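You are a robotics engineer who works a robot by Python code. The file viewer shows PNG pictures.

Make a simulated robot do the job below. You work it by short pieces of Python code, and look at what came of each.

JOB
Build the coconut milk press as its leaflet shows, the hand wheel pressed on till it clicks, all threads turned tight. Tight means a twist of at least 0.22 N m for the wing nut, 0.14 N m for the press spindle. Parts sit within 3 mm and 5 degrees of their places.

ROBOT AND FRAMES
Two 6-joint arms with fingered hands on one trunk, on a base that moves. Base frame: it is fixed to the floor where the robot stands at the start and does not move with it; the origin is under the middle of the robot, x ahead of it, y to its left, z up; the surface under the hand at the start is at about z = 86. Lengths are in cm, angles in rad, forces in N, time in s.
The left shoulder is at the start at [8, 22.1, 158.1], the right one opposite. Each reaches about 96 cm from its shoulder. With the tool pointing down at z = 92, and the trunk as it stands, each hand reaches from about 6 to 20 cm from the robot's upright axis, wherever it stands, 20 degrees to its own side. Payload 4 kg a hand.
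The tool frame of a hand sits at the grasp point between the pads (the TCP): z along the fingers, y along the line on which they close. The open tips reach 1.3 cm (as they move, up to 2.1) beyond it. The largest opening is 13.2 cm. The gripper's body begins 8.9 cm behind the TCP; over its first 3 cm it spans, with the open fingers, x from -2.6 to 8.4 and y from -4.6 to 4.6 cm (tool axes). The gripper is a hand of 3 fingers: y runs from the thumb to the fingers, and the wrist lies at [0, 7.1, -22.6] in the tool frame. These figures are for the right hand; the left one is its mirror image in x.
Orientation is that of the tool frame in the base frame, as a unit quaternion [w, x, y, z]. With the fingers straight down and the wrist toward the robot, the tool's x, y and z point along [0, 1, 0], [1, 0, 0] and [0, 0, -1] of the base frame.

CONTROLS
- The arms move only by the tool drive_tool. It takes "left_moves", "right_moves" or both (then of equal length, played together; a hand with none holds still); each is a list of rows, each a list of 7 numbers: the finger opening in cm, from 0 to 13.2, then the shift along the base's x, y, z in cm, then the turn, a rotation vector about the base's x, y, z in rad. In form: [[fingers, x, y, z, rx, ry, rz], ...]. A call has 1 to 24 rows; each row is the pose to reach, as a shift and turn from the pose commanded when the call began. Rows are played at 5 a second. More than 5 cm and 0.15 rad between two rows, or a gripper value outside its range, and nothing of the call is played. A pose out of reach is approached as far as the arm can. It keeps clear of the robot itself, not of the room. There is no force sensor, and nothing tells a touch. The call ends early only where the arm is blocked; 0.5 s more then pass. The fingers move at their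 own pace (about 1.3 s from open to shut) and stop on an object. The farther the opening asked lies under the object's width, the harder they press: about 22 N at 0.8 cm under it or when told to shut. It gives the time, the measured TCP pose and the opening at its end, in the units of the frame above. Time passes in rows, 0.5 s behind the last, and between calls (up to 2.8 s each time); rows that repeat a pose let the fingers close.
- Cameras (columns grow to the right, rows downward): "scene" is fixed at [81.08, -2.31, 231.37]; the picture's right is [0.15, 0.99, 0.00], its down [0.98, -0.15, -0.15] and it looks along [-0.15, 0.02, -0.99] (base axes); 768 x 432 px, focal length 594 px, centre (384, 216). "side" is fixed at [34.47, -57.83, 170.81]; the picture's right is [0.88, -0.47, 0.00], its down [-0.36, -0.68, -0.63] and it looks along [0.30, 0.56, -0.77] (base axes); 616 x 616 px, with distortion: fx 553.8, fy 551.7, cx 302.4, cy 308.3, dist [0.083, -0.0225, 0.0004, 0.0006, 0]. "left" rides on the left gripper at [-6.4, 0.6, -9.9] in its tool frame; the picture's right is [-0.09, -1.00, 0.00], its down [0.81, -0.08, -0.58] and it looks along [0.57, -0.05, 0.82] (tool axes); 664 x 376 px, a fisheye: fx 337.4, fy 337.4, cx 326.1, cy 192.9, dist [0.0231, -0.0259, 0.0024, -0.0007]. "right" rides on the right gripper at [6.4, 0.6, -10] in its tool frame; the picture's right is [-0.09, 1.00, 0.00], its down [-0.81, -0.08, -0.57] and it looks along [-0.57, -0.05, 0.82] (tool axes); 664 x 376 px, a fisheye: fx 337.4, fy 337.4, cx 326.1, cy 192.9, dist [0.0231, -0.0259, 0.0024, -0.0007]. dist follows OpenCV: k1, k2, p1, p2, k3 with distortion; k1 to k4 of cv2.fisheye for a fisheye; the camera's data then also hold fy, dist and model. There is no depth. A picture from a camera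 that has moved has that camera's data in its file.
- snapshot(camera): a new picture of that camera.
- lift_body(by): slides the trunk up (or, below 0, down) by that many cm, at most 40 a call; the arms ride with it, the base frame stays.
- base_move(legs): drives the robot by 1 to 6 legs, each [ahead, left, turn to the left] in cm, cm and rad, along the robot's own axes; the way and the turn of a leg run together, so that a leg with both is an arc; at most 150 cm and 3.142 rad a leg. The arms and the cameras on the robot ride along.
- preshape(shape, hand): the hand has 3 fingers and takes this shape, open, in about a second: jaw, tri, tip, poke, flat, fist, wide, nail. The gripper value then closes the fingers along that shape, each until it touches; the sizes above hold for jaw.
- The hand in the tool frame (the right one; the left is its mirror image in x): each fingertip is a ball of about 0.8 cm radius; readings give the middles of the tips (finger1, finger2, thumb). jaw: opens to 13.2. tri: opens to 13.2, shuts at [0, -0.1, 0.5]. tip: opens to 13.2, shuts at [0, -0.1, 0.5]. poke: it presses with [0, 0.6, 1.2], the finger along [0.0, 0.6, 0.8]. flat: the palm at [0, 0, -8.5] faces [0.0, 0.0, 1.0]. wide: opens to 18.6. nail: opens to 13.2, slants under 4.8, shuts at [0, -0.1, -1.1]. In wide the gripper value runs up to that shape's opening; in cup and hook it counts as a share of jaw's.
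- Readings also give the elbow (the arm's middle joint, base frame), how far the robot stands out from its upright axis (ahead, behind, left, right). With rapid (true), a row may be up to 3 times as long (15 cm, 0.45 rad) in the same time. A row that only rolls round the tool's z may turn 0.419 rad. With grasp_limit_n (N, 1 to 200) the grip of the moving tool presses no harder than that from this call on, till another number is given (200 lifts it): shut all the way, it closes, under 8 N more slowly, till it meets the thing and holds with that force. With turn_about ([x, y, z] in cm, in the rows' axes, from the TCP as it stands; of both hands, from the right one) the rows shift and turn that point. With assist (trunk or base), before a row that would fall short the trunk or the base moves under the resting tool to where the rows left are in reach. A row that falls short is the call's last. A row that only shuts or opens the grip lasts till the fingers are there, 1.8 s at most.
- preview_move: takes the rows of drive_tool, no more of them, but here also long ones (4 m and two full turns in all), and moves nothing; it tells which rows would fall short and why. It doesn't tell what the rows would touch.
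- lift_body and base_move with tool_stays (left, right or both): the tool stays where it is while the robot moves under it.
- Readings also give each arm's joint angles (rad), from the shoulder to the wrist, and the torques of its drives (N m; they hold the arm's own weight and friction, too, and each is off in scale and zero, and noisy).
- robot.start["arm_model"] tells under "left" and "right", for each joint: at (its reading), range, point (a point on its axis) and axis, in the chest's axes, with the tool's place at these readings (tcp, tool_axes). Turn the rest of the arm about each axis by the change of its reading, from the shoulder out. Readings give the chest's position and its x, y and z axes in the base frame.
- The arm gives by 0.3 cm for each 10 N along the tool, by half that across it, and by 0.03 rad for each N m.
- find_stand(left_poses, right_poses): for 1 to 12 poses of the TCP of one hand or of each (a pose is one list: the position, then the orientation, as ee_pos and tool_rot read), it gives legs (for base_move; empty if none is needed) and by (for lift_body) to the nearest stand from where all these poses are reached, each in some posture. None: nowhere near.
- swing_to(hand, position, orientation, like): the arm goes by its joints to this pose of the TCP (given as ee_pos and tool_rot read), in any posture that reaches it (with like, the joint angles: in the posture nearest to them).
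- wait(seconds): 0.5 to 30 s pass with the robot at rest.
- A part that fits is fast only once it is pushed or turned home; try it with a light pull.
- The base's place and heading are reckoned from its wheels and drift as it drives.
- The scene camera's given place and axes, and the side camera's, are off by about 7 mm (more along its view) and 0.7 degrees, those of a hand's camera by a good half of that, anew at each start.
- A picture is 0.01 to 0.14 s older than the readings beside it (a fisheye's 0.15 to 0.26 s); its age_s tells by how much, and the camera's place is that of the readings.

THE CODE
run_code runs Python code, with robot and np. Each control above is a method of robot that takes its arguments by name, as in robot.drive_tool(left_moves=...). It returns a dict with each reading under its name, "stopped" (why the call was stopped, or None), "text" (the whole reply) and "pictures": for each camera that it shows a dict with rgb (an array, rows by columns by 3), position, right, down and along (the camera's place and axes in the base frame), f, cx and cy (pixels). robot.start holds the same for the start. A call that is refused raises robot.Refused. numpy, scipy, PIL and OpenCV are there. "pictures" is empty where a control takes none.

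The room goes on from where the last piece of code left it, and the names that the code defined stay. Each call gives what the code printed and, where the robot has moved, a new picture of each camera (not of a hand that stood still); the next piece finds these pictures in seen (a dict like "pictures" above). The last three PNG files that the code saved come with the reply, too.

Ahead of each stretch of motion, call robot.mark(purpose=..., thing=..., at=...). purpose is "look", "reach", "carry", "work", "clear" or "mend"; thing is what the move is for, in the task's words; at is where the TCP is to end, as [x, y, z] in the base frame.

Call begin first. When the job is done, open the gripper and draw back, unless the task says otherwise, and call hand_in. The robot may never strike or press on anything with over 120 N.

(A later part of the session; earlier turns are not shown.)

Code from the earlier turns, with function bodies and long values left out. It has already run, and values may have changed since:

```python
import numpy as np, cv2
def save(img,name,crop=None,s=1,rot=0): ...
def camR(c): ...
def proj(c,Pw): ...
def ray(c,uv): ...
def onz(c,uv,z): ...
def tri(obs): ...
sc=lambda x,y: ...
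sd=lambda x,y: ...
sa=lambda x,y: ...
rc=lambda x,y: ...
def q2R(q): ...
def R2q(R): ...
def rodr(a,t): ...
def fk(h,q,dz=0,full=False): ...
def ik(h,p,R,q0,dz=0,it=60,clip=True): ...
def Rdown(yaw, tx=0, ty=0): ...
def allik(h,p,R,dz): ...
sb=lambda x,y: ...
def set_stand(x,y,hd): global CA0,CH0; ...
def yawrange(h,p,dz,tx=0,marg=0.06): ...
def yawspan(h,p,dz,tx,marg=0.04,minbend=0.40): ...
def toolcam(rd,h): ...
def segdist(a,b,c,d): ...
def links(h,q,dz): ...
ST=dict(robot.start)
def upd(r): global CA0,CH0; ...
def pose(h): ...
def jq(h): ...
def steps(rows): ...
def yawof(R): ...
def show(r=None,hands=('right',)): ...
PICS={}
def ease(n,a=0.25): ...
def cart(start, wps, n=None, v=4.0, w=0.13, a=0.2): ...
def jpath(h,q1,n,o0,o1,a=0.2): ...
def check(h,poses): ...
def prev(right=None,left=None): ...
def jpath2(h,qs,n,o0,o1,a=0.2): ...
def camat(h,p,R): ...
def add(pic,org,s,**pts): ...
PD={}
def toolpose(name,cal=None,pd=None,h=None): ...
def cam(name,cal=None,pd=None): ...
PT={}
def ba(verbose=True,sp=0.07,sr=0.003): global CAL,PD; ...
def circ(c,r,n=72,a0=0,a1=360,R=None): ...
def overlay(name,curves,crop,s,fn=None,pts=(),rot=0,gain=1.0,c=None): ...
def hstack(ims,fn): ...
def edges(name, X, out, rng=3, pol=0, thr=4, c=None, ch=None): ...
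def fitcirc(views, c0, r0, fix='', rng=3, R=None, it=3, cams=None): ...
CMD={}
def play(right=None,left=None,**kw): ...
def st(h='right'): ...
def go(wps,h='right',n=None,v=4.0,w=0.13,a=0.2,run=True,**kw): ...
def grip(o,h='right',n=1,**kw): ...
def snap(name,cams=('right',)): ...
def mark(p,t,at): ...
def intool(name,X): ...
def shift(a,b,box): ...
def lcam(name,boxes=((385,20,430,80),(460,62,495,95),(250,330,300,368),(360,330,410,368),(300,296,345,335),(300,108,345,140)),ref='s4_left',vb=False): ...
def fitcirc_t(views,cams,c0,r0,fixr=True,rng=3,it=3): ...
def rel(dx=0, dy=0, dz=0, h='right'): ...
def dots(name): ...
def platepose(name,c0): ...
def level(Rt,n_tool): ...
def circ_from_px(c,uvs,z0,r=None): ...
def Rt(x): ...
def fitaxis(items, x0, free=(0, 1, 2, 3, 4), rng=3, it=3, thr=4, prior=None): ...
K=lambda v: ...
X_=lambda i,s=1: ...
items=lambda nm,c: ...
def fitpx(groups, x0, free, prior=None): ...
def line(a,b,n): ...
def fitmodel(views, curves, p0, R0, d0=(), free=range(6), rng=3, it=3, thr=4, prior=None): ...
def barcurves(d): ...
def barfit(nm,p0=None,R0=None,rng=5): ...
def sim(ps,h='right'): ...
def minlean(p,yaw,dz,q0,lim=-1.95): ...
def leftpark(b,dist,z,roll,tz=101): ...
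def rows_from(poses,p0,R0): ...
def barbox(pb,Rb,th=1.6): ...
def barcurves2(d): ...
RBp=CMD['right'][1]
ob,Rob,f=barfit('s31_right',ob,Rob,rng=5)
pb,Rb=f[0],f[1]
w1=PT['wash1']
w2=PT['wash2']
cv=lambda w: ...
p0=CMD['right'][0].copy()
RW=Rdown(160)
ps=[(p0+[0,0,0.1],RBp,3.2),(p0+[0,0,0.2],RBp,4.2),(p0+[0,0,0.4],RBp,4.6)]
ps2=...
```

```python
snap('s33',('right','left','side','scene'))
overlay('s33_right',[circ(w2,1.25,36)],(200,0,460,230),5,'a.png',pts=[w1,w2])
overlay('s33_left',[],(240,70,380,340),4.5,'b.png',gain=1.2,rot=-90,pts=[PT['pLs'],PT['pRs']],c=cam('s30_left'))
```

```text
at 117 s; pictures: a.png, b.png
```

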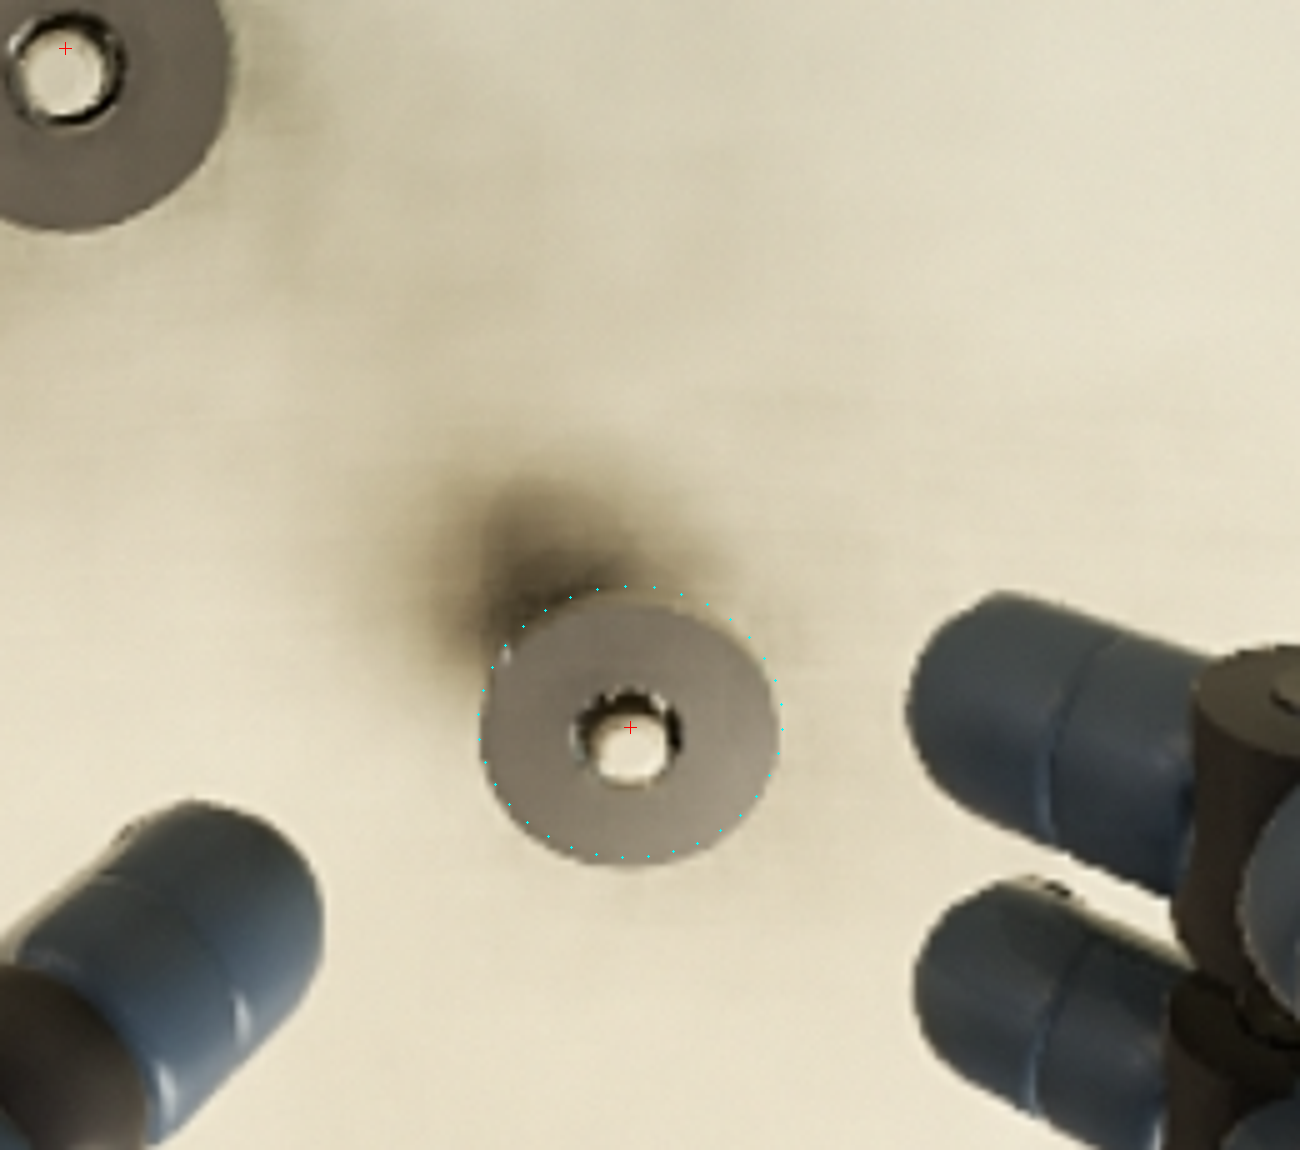

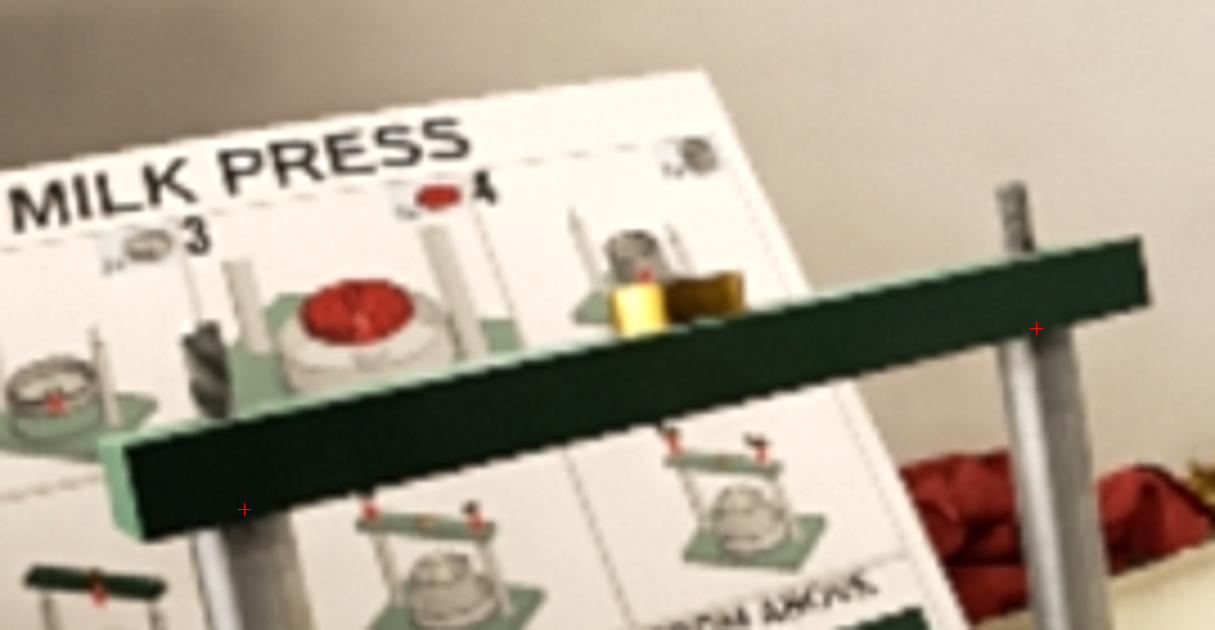

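```python
add('s33_right',(200,0),5,wash2=(630,750),wash1=(63,78))
s=ba(sp=0.12,sr=0.003,verbose=False); print(PD['s33_right'],PT['wash1'],PT['wash2'])
w2=PT['wash2']; w1=PT['wash1']
f=fitaxis([('s33_right',cam('s33_right'),K(0),X_(5),0,360,0),('s5_right',cam('s5_right'),K(0),X_(5),0,360,0),('s25_right',cam('s25_right'),K(0),X_(5),0,360,0),('s18_right',cam('s18_right'),K(0),X_(5),0,360,0)],[*w2[:2],87.7,0,0,1.24],free=(0,1,2,5),rng=1.5); print(f,intool('s33_right',f[0][:3]))
f1=fitaxis([('s33_right',cam('s33_right'),K(0),X_(5),0,360,0),('s14_right',cam('s14_right'),K(0),X_(5),0,360,0),('s18_right',cam('s18_right'),K(0),X_(5),0,360,0),('s0_right',cam('s0_right'),K(0),X_(5),0,360,0)],[*w1[:2],87.7,0,0,1.24],free=(0,1,2,5),rng=1.5); print(f1)
for r_ in (1.2,1.225,1.25):
    g=fitaxis([('s33_right',cam('s33_right'),K(0),K(r_),0,360,0)],[*f[0][:3],0,0],free=(0,1,2),rng=1.5); print(r_,g,intool('s33_right',g[0][:3]))
print(ST['right_fingertips'])
```

```text
[-0.058 -0.126 -0.021 -0.     0.    -0.001] [ 71.103 -31.901  87.819] [ 69.794 -25.052  87.799]
(array([ 69.782, -25.104,  87.716,   0.   ,   0.   ,   1.249]), 0.26, [78, 81, 54, 36]) [-0.157  0.112  2.894]
(array([ 71.076, -31.933,  87.811,   0.   ,   0.   ,   1.239]), 0.3, [55, 82, 47, 81])
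1.2 (array([ 69.679, -25.316,  88.185,   0.   ,   0.   ]), 0.15, [76]) [0.076 0.14  2.426]
1.225 (array([ 69.73 , -25.2  ,  87.935,   0.   ,   0.   ]), 0.16, [76]) [-0.05   0.13   2.676]
1.25 (array([ 69.782, -25.083,  87.684,   0.   ,   0.   ]), 0.16, [76]) [-0.176  0.12   2.927]
[[1.2, 2.79, 0.45], [-1.25, 2.89, 0.5], [0.08, -2.99, 0.38]]
at 117 s; pictures: none, as the robot has not moved
```

```python
mark('reach','washer',rel(-0.14,-0.07,-2.53))
go([(rel(-0.14,-0.07,-2.53),RW,3.2)],v=1.2)
grip(0,n=3,grasp_limit_n=5)
snap('s34',('right',))
mark('carry','washer',[*PT['pLt'][:2],105.7])
go([(rel(dz=1.2),RW,0,0.6),(rel(dz=4),RW,0)],v=1.3)
snap('s35',('right',)); print(ST['right_fingertips'])
hstack([overlay(n,[],(230,90,430,260),4) for n in ('s34_right','s35_right')],'a.png')
```

```text
t 118.0 right [ 70.02 -24.94  88.31] yaw 160.1 err [0.15 0.03 0.24] [5. 6. 1.] open 3.22 q [ 0.25  0.2   1.14 -0.28 -0.69 -2.69] chest 158.28
t 119.4 right [ 70.02 -24.94  88.33] yaw 160.1 err [0.15 0.03 0.26] [5. 6. 1.] open 1.82 q [ 0.25  0.2   1.14 -0.28 -0.69 -2.69] chest 158.28
tips [[1.28, 1.77, 0.48], [-1.17, 1.71, 0.46], [0.0, -1.76, 0.48]]
t 121.0 right [ 69.88 -24.94  92.18] yaw 160.1 err [0.01 0.03 0.11] [5. 6. 1.] open 0.01 q [ 0.25  0.17  1.3  -0.25 -0.82 -2.74] chest 158.28
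[[1.17, 0.6, 0.59], [-1.25, 0.84, 0.53], [0.02, -0.71, 0.36]]
at 121 s; pictures: scene, right, side, a.png
```

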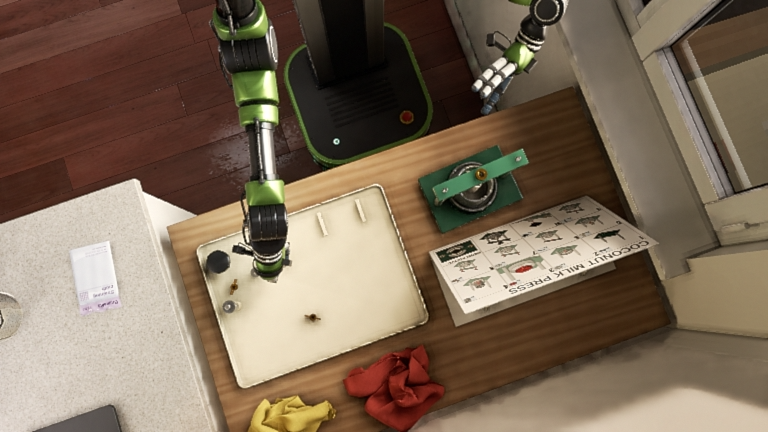

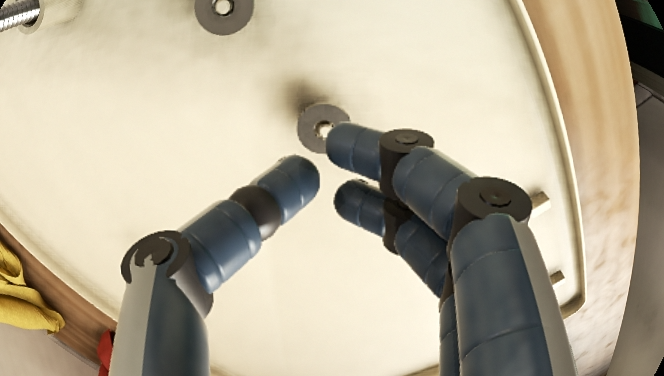

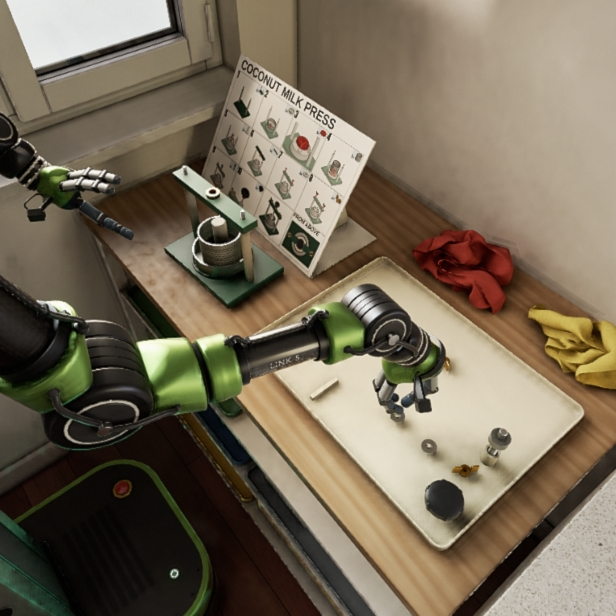

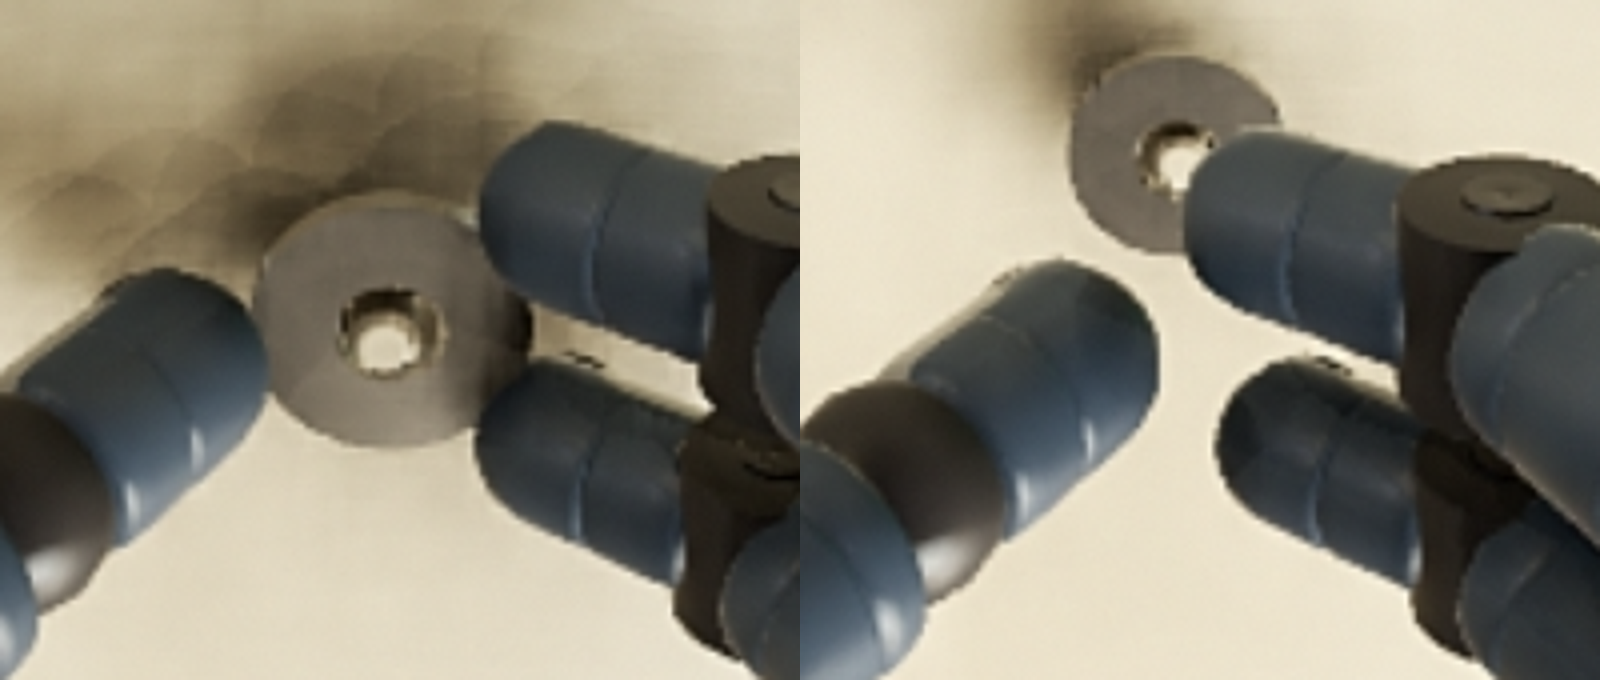

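```python
snap('s35',('right',))
for nm,z in (('s34_right',87.7),('s35_right',87.7)):
    c=cam(nm); X0=onz(c,(328,170) if nm=='s34_right' else (323.5,128),z)
    g=fitaxis([(nm,c,K(0),K(1.243),-40,100,0),(nm,c,K(0),K(1.243),200,300,0)] if nm=='s34_right' else [(nm,c,K(0),K(1.243),-130,130,0)],[*X0,0,0],free=(0,1,2),rng=2); print(nm,g,intool(nm,g[0][:3]),toolpose(nm)[0])
c=cam('s34_right'); p,R=toolpose('s34_right')
tipsv=[p+R@t for t in PICS['s34_right']['tips']]
def ball(c,X,r=0.8):
    d=X-c['position']; D=np.linalg.norm(d); d/=D; a=np.cross(d,[0,0,1]); a/=np.linalg.norm(a); b=np.cross(d,a); t=np.linspace(0,2*np.pi,30)[:,None]
    return X-d*r*r/D+r*np.sqrt(1-r*r/D/D)*(np.cos(t)*a+np.sin(t)*b)
g=fitaxis([('s34_right',c,K(0),K(1.243),-40,100,0),('s34_right',c,K(0),K(1.243),200,300,0)],[*onz(c,(328,170),87.7),0,0],free=(0,1,2),rng=2)
overlay('s34_right',[ball(c,X) for X in tipsv]+[circ(g[0][:3],1.243,36)],(240,100,420,240),7,'a.png')
```

```text
s34_right (array([ 69.85 , -24.856,  87.383,   0.   ,   0.   ]), 0.28, [9, 24]) [-0.018  0.181  0.948] [ 70.02 -24.94  88.33]
s35_right (array([ 69.605, -25.181,  88.416,   0.   ,   0.   ]), 0.27, [43]) [0.331 0.147 3.764] [ 69.88 -24.94  92.18]
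at 121 s; pictures: a.png
```

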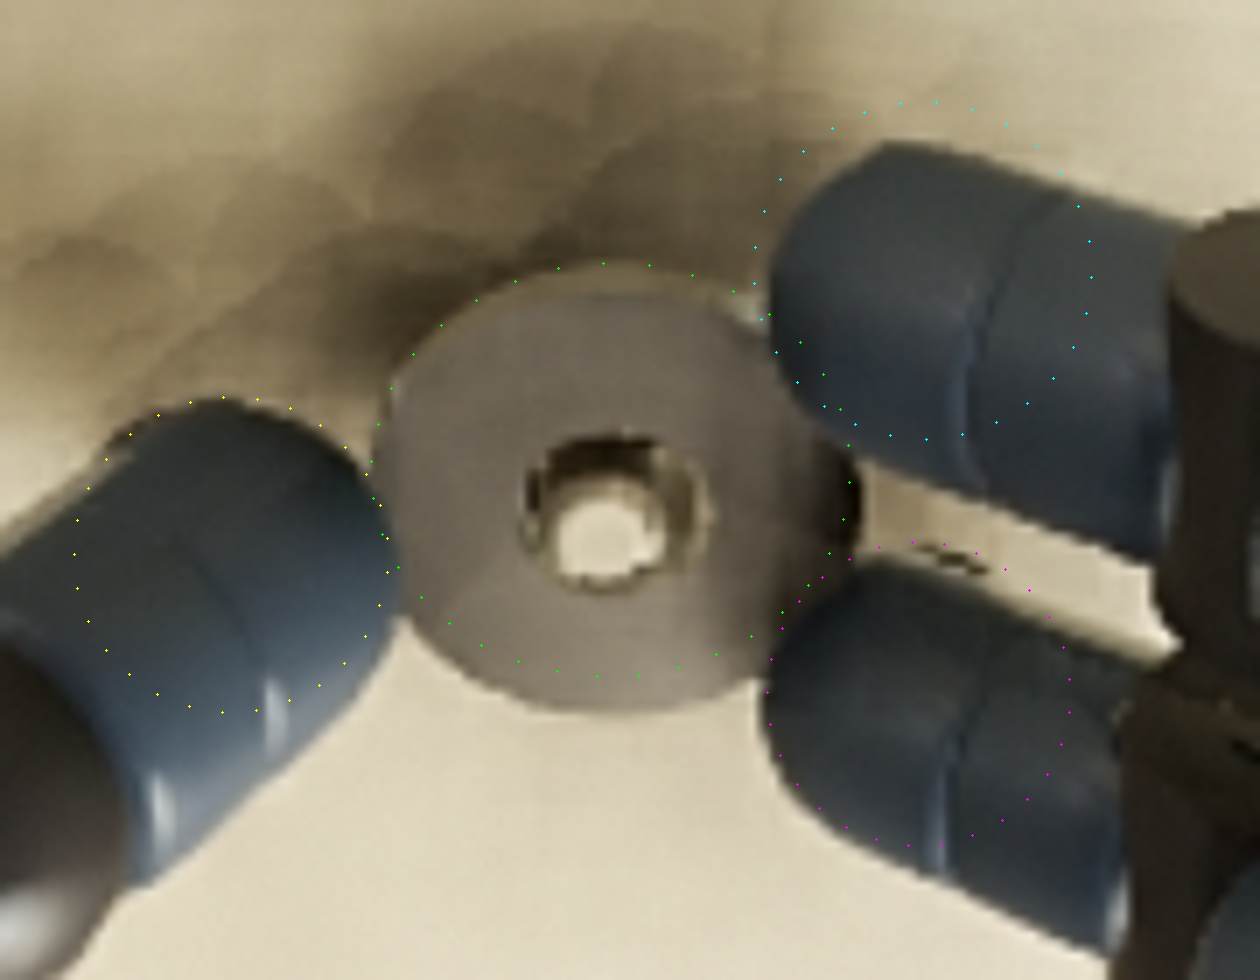

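```python
pg=PICS['s34_right']['cmd'][0].copy()
mark('mend','washer',pg-[0,0,0.4])
go([(pg+[0,0,2.2],RW,3.2,0.4),(pg-[0,0,0.4],RW,3.2)],v=1.2)
print(ST['right_joint torques'])
```

```text
t 127.9 right [ 70.1  -24.96  87.8 ] yaw 160.1 err [0.23 0.01 0.13] [5. 3. 1.] open 3.24 q [ 0.25  0.21  1.12 -0.29 -0.68 -2.68] chest 158.29
[-1.21, 13.7, -0.15, 6.94, -0.18, 0.3, 0.17]
at 128 s; pictures: scene, right, side
```

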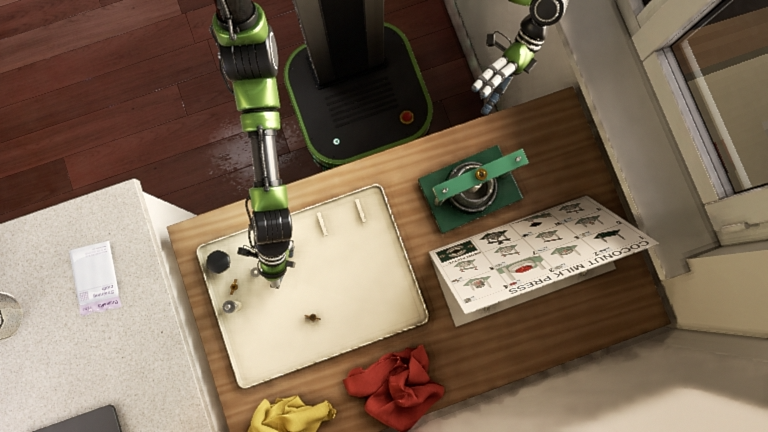

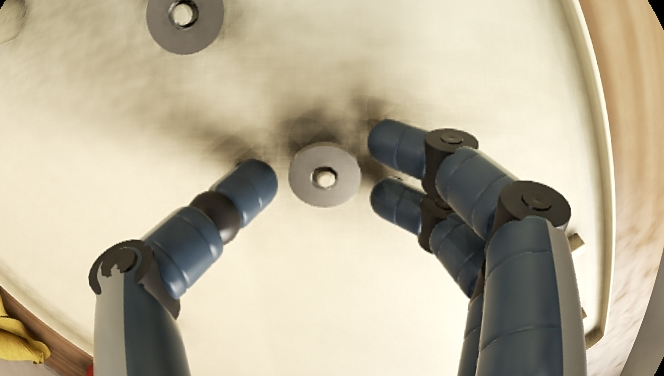

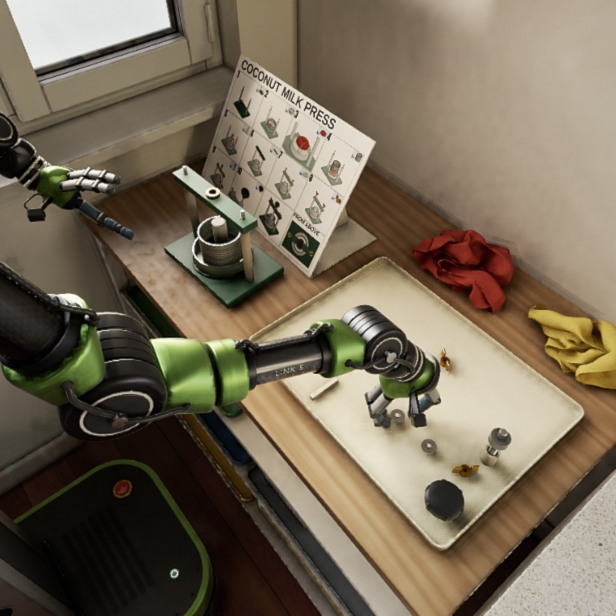

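```python
snap('s36',('right',))
def washfit(nm,px,depth=0.5,arcs=((0,360),),rng=3):
    c=cam(nm); p,R=toolpose(nm); X0=onz(c,px,p[2]-depth); ya=yawof(R)+90
    items=[(nm,c,K(0),K(1.243),ya+a,ya+b,0) for a,b in ((100,260),)]+[(nm,c,K(-0.27),K(1.243),ya-50,ya+50,0),(nm,c,K(0),K(0.47),ya-60,ya+60,0)]
    g=fitaxis(items,[*X0,0,0],free=(0,1,2),rng=rng); o=intool(nm,g[0][:3]); print(nm,'washer top in tool',o,g[1:]); return g[0],o
x,o=washfit('s34_right',(328,172),0.65)
x,o=washfit('s36_right',(328,179),0.3)
c=cam('s36_right'); p,R=toolpose('s36_right'); print(ST['right_fingertips'])
overlay('s36_right',[circ(x[:3],1.243,36),circ(x[:3]-[0,0,0.27],1.243,36),circ(x[:3],0.47,16)],(240,100,420,240),6,'a.png')
```

```text
s34_right washer top in tool [0.075 0.192 0.45 ] (0.24, [32, 24, 27])
s36_right washer top in tool [0.089 0.091 0.127] (0.17, [37, 20, 30])
[[1.21, 2.43, 0.52], [-1.17, 2.38, 0.46], [-0.01, -2.46, 0.41]]
at 128 s; pictures: a.png
```

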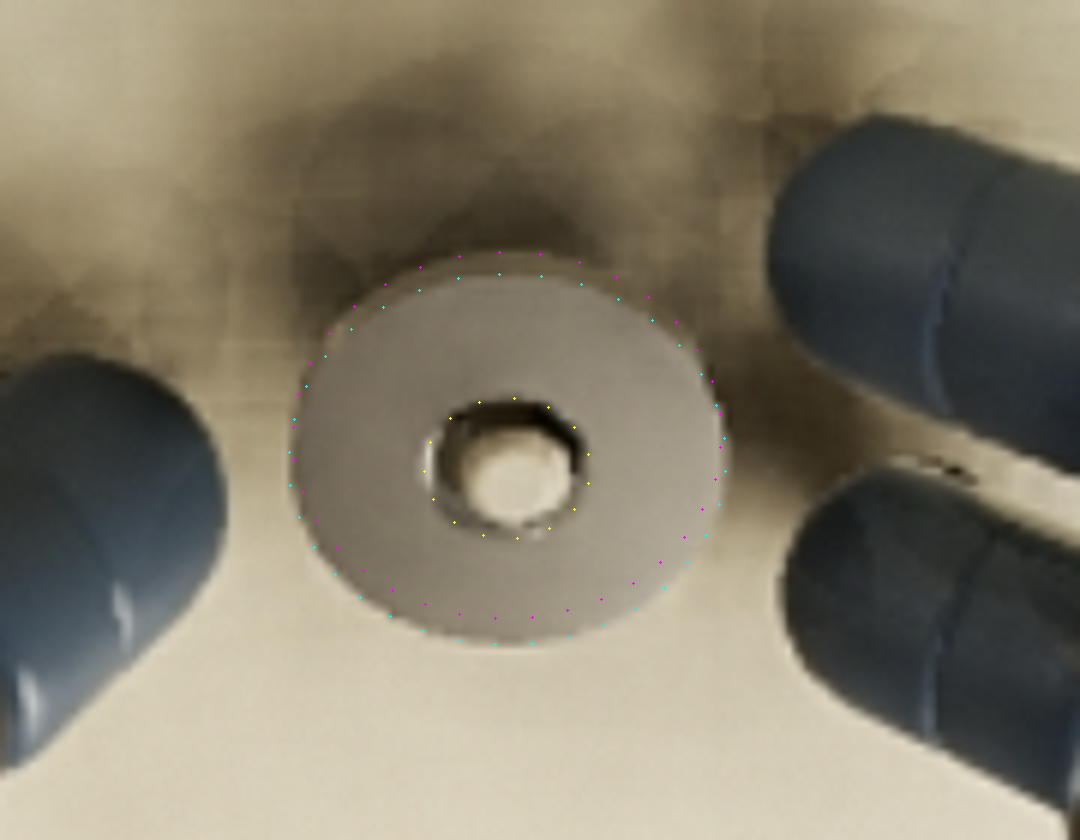

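```python
grip(0,n=3,grasp_limit_n=5)
snap('s37',('right',))
go([(rel(dz=0.8),RW,0)],n=4); print(ST['right_fingertips'])
snap('s38',('right',))
hstack([overlay(n,[],(250,100,410,240),5) for n in ('s37_right','s38_right')],'a.png')
```

```text
t 129.1 right [ 70.15 -24.96  87.78] yaw 160.0 err [0.28 0.01 0.11] [3. 2. 1.] open 1.78 q [ 0.25  0.21  1.11 -0.29 -0.67 -2.68] chest 158.28
tips [[1.3, 1.67, 0.49], [-1.28, 1.54, 0.57], [-0.05, -1.73, 0.36]]
t 130.6 right [ 70.06 -24.94  88.66] yaw 160.2 err [0.19 0.03 0.19] [5. 6. 4.] open 0.12 q [ 0.25  0.2   1.16 -0.28 -0.7  -2.7 ] chest 158.28
[[1.21, 0.81, 0.51], [-1.21, 0.69, 0.57], [-0.01, -1.18, 0.41]]
at 131 s; pictures: scene, right, side, a.png
```

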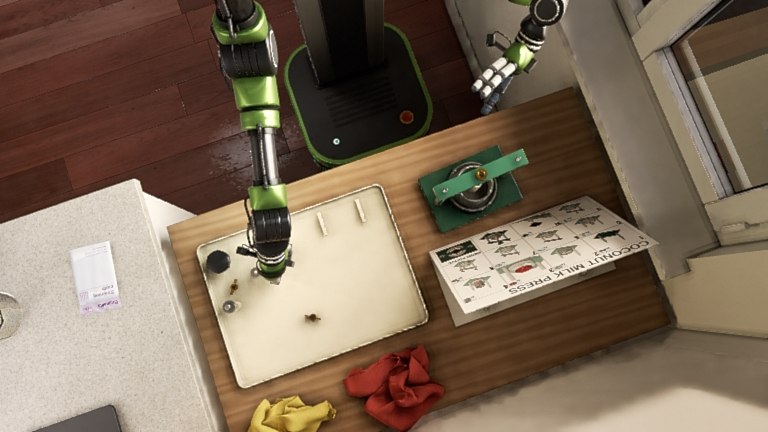

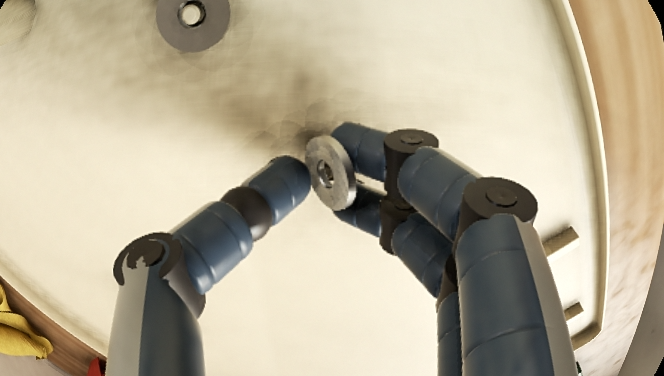

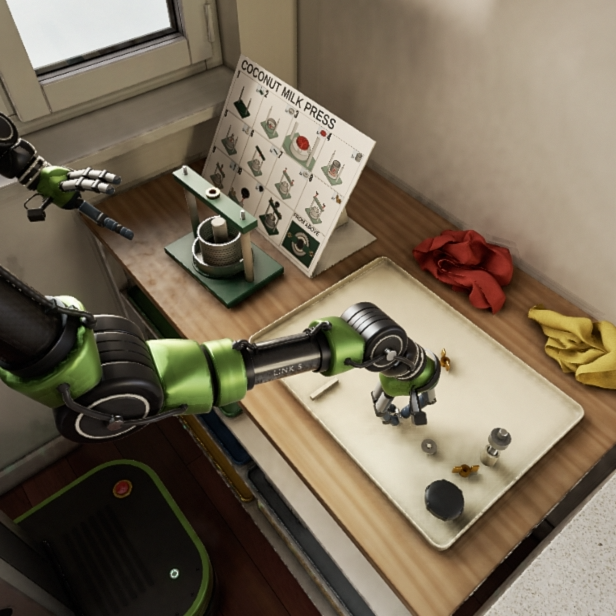

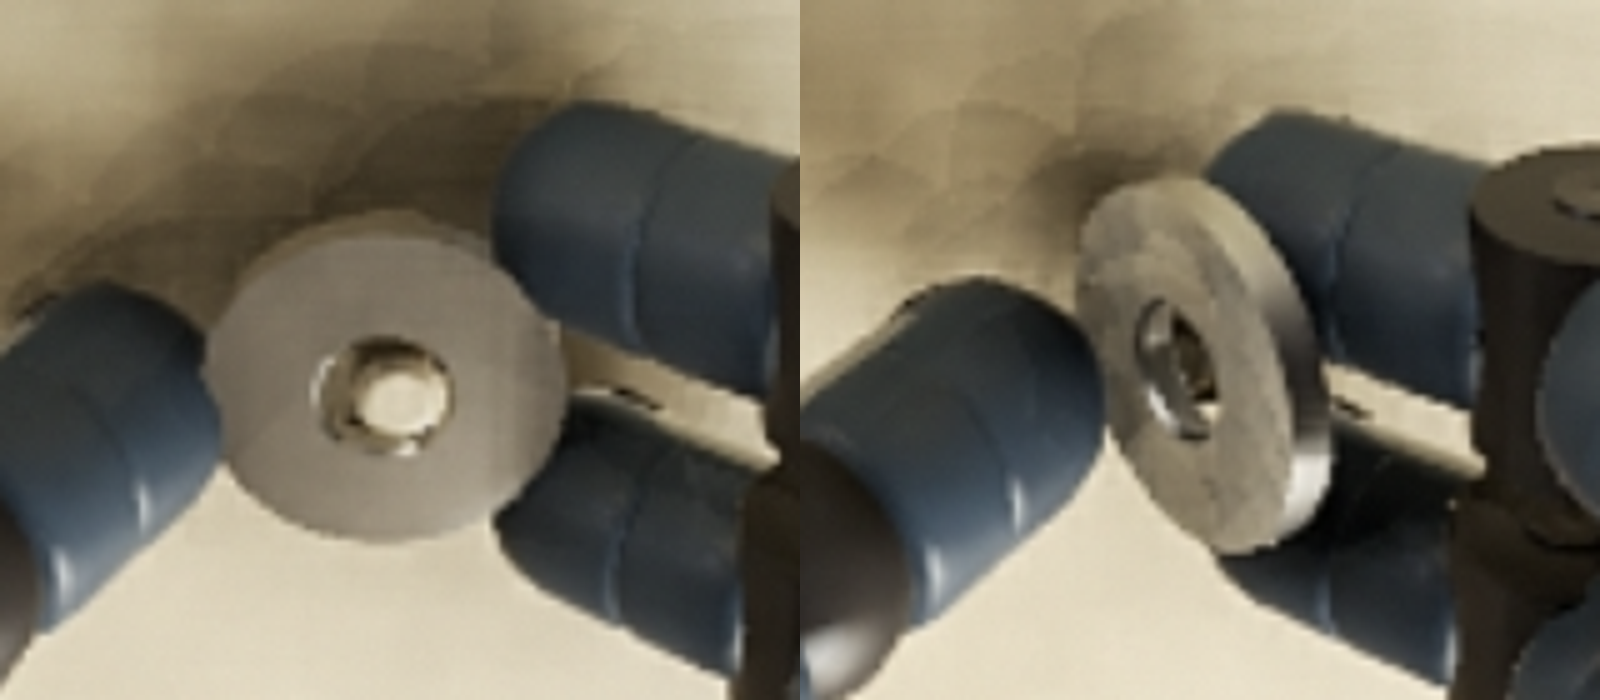

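```python
snap('s39',('right','side'))
r=robot.snapshot(camera='right'); print(list(r.keys())[:6], r.get('right_fingertips'), r.get('right_opening'))
hstack([overlay('s39_right',[],(250,100,410,240),6,gain=1.3),overlay('s39_side',[],(365,380,445,440),9)],'a.png')
```

```text
['stopped', 'text', 'taken', 'pictures'] None None
at 131 s; pictures: a.png
```

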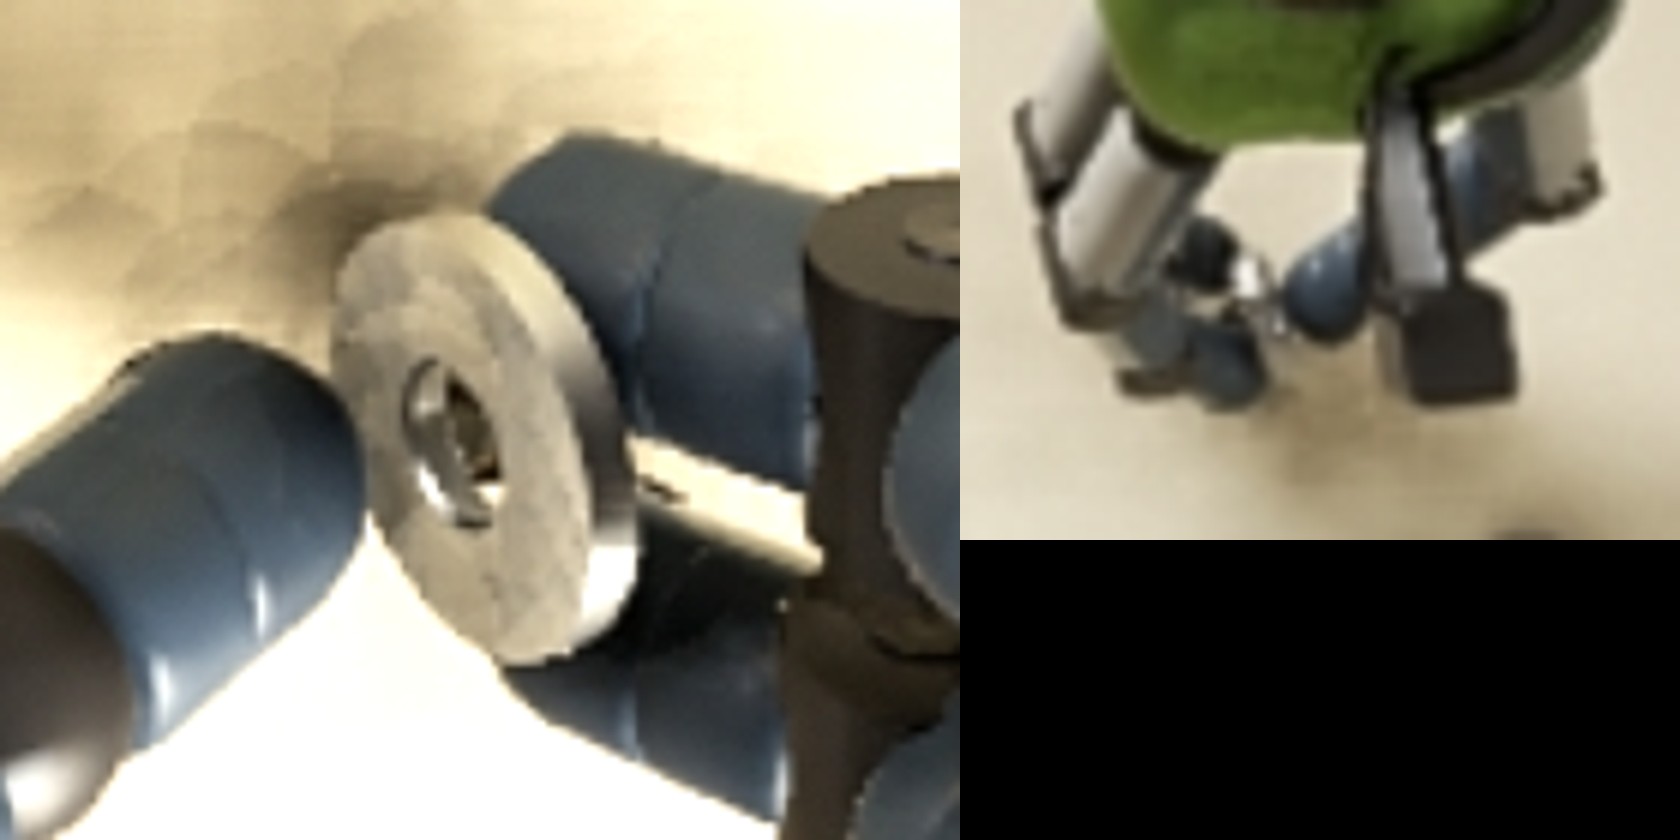

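```python
c=cam('s39_right'); p,R=toolpose('s39_right')
px=np.array([(333,300),(350,250),(390,222),(450,245),(520,335),(570,445),(587,560),(570,640),(525,665),(450,618),(385,530)])/6+[250,100]
rv=R[:,0]*1.0
best=None
for sg in (1,-1):
    x=fitpx([(c,px,K(0),K(1.243))],[*(p+R@np.array([0,0.1,0.1])),*(sg*rv[:2])],(0,1,2,3,4)); n=R.T@Rt(x[0])[:,2]
    pts=intool('s39_right',circ(x[0][:3],1.243,36,R=Rt(x[0]))); print(x[1],intool('s39_right',x[0][:3]),n,'lowest',pts[pts[:,2].argmax()])
```

```text
0.0 [ 5.869 -0.557 -9.843] [ 0.9   -0.278  0.337] lowest [ 5.466 -0.445 -8.673]
0.01 [ 0.557  0.146 -0.394] [ 0.022 -0.839 -0.543] lowest [ 0.561 -0.53   0.649]
at 131 s; pictures: none, as the robot has not moved
```

```python
p0=CMD['right'][0].copy(); S=np.array([71.3,-20.3])
mark('mend','washer',[*S,87.9])
go([(p0+[0,0,1.5],RW,0),([*S,89.8],RW,0),([*S,87.85],RW,0,0.6)],v=1.3)
play([(CMD['right'][0],RW,o) for o in (0.7,1.4,2.2,3.2,4.2)])
go([(rel(dy=0.6,dz=3.2),RW,4.4)],v=1.5)
r=upd(robot.preshape(shape='nail',hand='right')); print(r['text'][:900])
```

```text
t 133.1 right [ 71.47 -20.38  87.94] yaw 160.2 err [ 0.17 -0.08  0.09] [5. 6. 4.] open 0.0 q [ 0.14  0.26  1.06 -0.39 -0.7  -2.53] chest 158.28
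t 136.8 right [ 70.8  -20.18  91.09] yaw 160.2 err [ 0.06 -0.09  0.04] [5. 3. 4.] open 4.19 q [ 0.14  0.2   1.23 -0.35 -0.81 -2.58] chest 158.28
t: 137.7
left_ee_pos: [41.96, 26.71, 104.63]
left_tool_rot: [0.579, 0.735, 0.208, 0.286]
left_opening: 13.18
left_shape: jaw
left_fingertips: [[-1.21, 7.43, 0.54], [1.25, 7.4, 0.48], [-0.05, -7.47, 0.42]]
left_joint angles: [0.672, -0.367, 0.0, 1.855, 0.724, -1.473, -1.864]
left_joint torques: [-0.31, 1.12, -0.88, 6.34, 0.7, -0.04, 0.07]
left_elbow: [4.87, 15.56, 122.05]
right_ee_pos: [70.85, -20.17, 91.11]
right_tool_rot: [0.0, -0.574, 0.819, 0.004]
right_opening: 13.16
right_shape: nail
right_fingertips: [[1.18, 7.3, 0.57], [-1.23, 7.31, 0.65], [0.02, -7.48, 0.54]]
right_joint angles: [0.138, 0.206, 0.0, 1.223, -0.347, -0.806, -2.58]
right_joint torques: [-0.82, 14.09, -0.22, 8.39, -0.19, 0.33, -0.07]
right_elbow: [30.55, -19.8, 122.31]
trunk travel left (down, up): [-83.6, 0.4]
robot x, y, heading: [7.51, -0.19, 0.196]
stands out: [66.2, 29.0, 43.6, 39.6]
chest position: [7.72, 0.14,
at 138 s; pictures: scene, right, side
```

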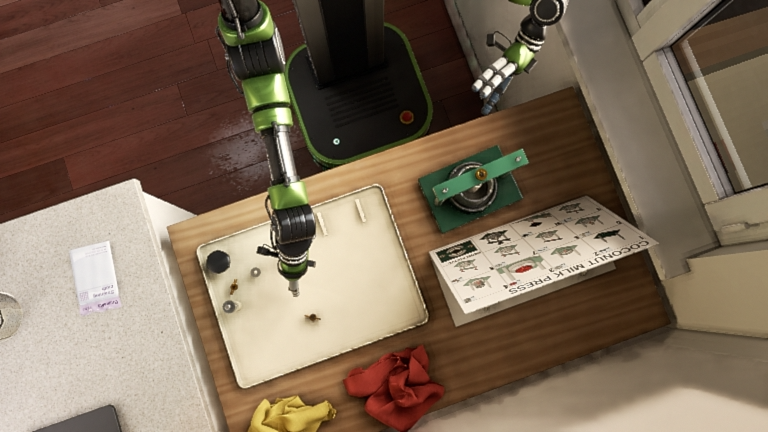

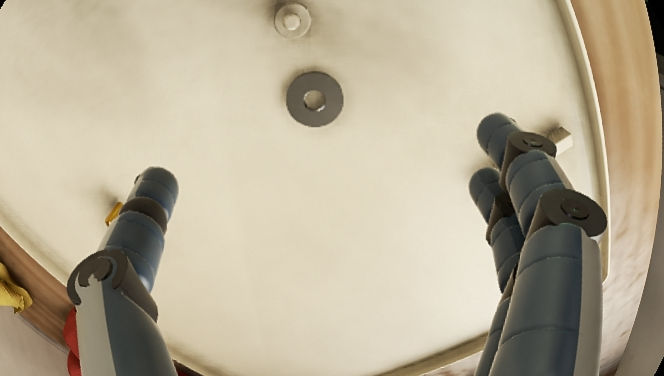

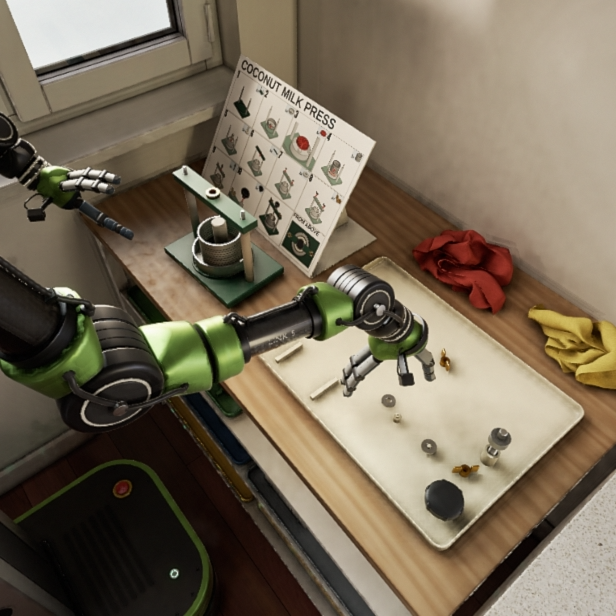

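```python
CMD['right'][2]=13.2
snap('s40',('right','side','scene'))
x,o=washfit('s40_right',(315,99),4.3); print(x)
WA=onz(cam('s40_right'),(314.7,100),86.78); o=intool('s40_right',WA); print(WA,o)
mark('mend','washer',rel(o[0],o[1],-3.5))
tp=rel(o[0],o[1],-1.6)
play([(CMD['right'][0]+(tp-CMD['right'][0])*s,RW,op) for s,op in zip(ease(6),(11,9,7,5,3.5,3.5))]); st(); print(ST['right_fingertips'])
```

```text
s40_right washer top in tool [ 1.504 -0.217  4.2  ] (0.18, [40, 25, 30])
[ 70.522 -21.63   86.901   0.      0.   ]
[ 70.52  -21.615  86.78 ] [ 1.491 -0.212  4.322]
t 139.4 right [ 70.53 -21.64  89.53] yaw 159.5 err [ 0.1  -0.07  0.08] [ 7.  7. -8.] open 3.84 q [ 0.17  0.21  1.18 -0.34 -0.75 -2.59] chest 158.28
[[1.18, 2.74, -1.07], [-1.18, 2.84, -0.95], [0.0, -2.88, -1.18]]
at 139 s; pictures: scene, right, side
```

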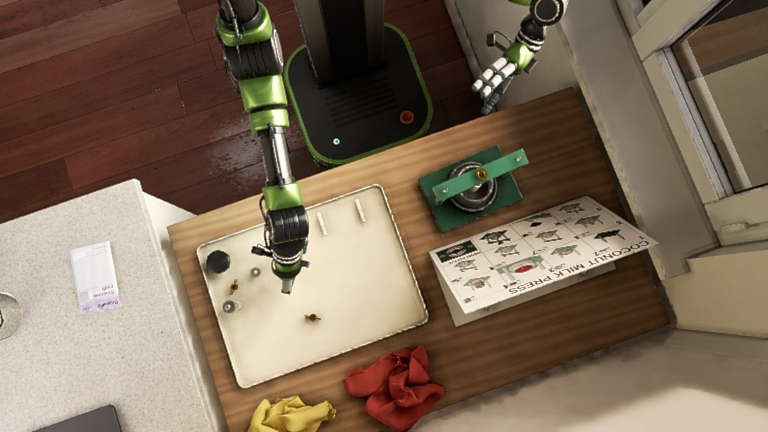

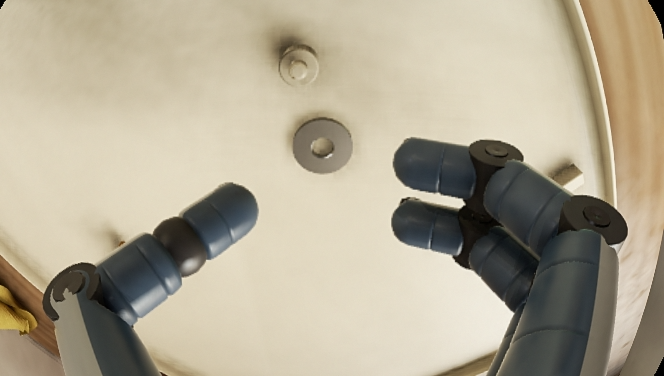

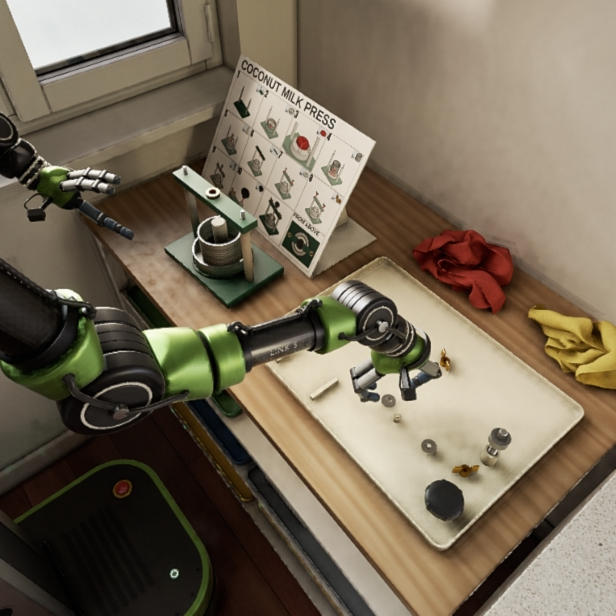

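```python
snap('s41',('right',))
x,o=washfit('s41_right',(323,146),2.7); WA=onz(cam('s41_right'),(322.3,146.3),86.78); o=intool('s41_right',WA); print(WA,o,ST['right_joint torques'])
tp=rel(o[0],o[1]-0.15,0); tp[2]=86.2
mark('mend','washer',tp)
go([(tp+[0,0,0.8],RW,3.5),(tp,RW,3.5,0.4)],v=1.2); print(ST['right_joint torques'],ST['right_fingertips'])
```

```text
s41_right washer top in tool [-0.058 -0.002  2.721] (0.15, [40, 25, 27])
[ 70.517 -21.63   86.78 ] [ 0.006 -0.01   2.75 ] [-0.98, 13.72, 0.0, 8.6, -0.39, 0.36, 0.09]
t 140.7 right [ 70.6  -21.65  86.33] yaw 159.5 err [ 0.03 -0.02  0.13] [ 7.  7. -8.] open 3.49 q [ 0.17  0.25  1.01 -0.39 -0.64 -2.52] chest 158.28
[-1.42, 14.27, -0.3, 7.21, -0.27, 0.32, 0.05] [[1.21, 2.52, -0.98], [-1.23, 2.45, -1.15], [0.01, -2.74, -1.24]]
at 141 s; pictures: scene, right, side
```

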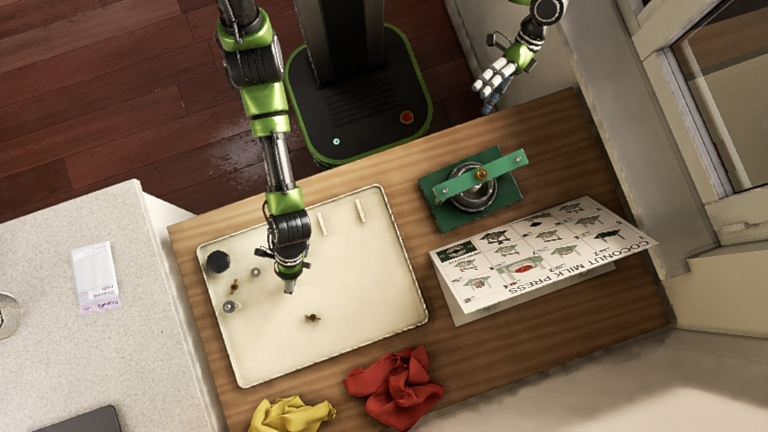

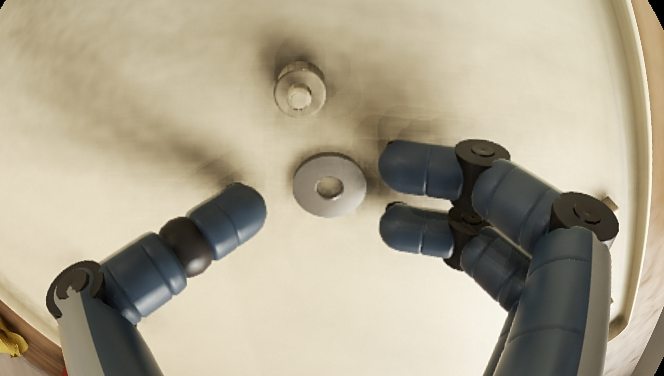

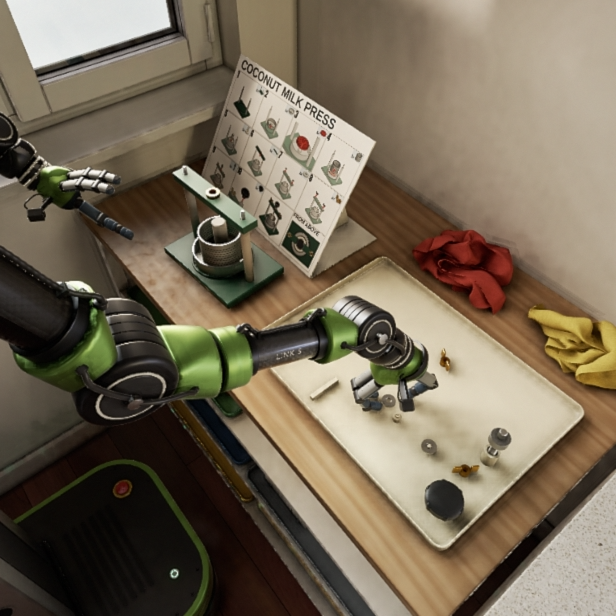

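```python
snap('s42',('right',)); x,o=washfit('s42_right',(329,186),-0.45)
go([(rel(dz=-0.2),RW,3.5)],n=2); print(ST['right_joint torques'],ST['right_fingertips'])
grip(0,n=2,grasp_limit_n=5)
snap('s43',('right',))
mark('carry','washer',[*PT['pLt'][:2],104.8])
play([(rel(dz=z),RW,0) for z in (0.8,1.6,2.4)]); st(); print(ST['right_fingertips'])
snap('s44',('right',))
hstack([overlay(n,[],(250,110,410,260),5) for n in ('s43_right','s44_right')],'a.png')
```

```text
s42_right washer top in tool [-0.086  0.246 -0.264] (0.24, [34, 25, 29])
t 141.5 right [ 70.61 -21.65  86.29] yaw 159.5 err [ 0.04 -0.02  0.29] [ 5.  3. -8.] open 3.48 q [ 0.17  0.25  1.01 -0.4  -0.64 -2.52] chest 158.28
[-1.52, 11.6, -0.01, 6.63, -0.14, -0.21, -0.07] [[1.21, 2.52, -0.98], [-1.23, 2.45, -1.15], [0.04, -2.57, -1.17]]
t 142.9 right [ 70.59 -21.58  86.2 ] yaw 159.5 err [0.02 0.05 0.2 ] [ 7.  5. -8.] open 1.41 q [ 0.17  0.25  1.01 -0.4  -0.64 -2.52] chest 158.28
tips [[1.11, 1.41, -1.11], [-1.24, 1.64, -1.04], [0.01, -1.48, -1.32]]
t 143.9 right [ 70.61 -21.66  88.49] yaw 159.6 err [ 0.04 -0.03  0.09] [ 5.  6. -6.] open 1.28 q [ 0.17  0.22  1.12 -0.36 -0.72 -2.57] chest 158.28
[[1.25, 1.3, -1.04], [-1.21, 1.45, -1.07], [-0.02, -1.48, -1.16]]
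at 144 s; pictures: scene, right, side, a.png
```

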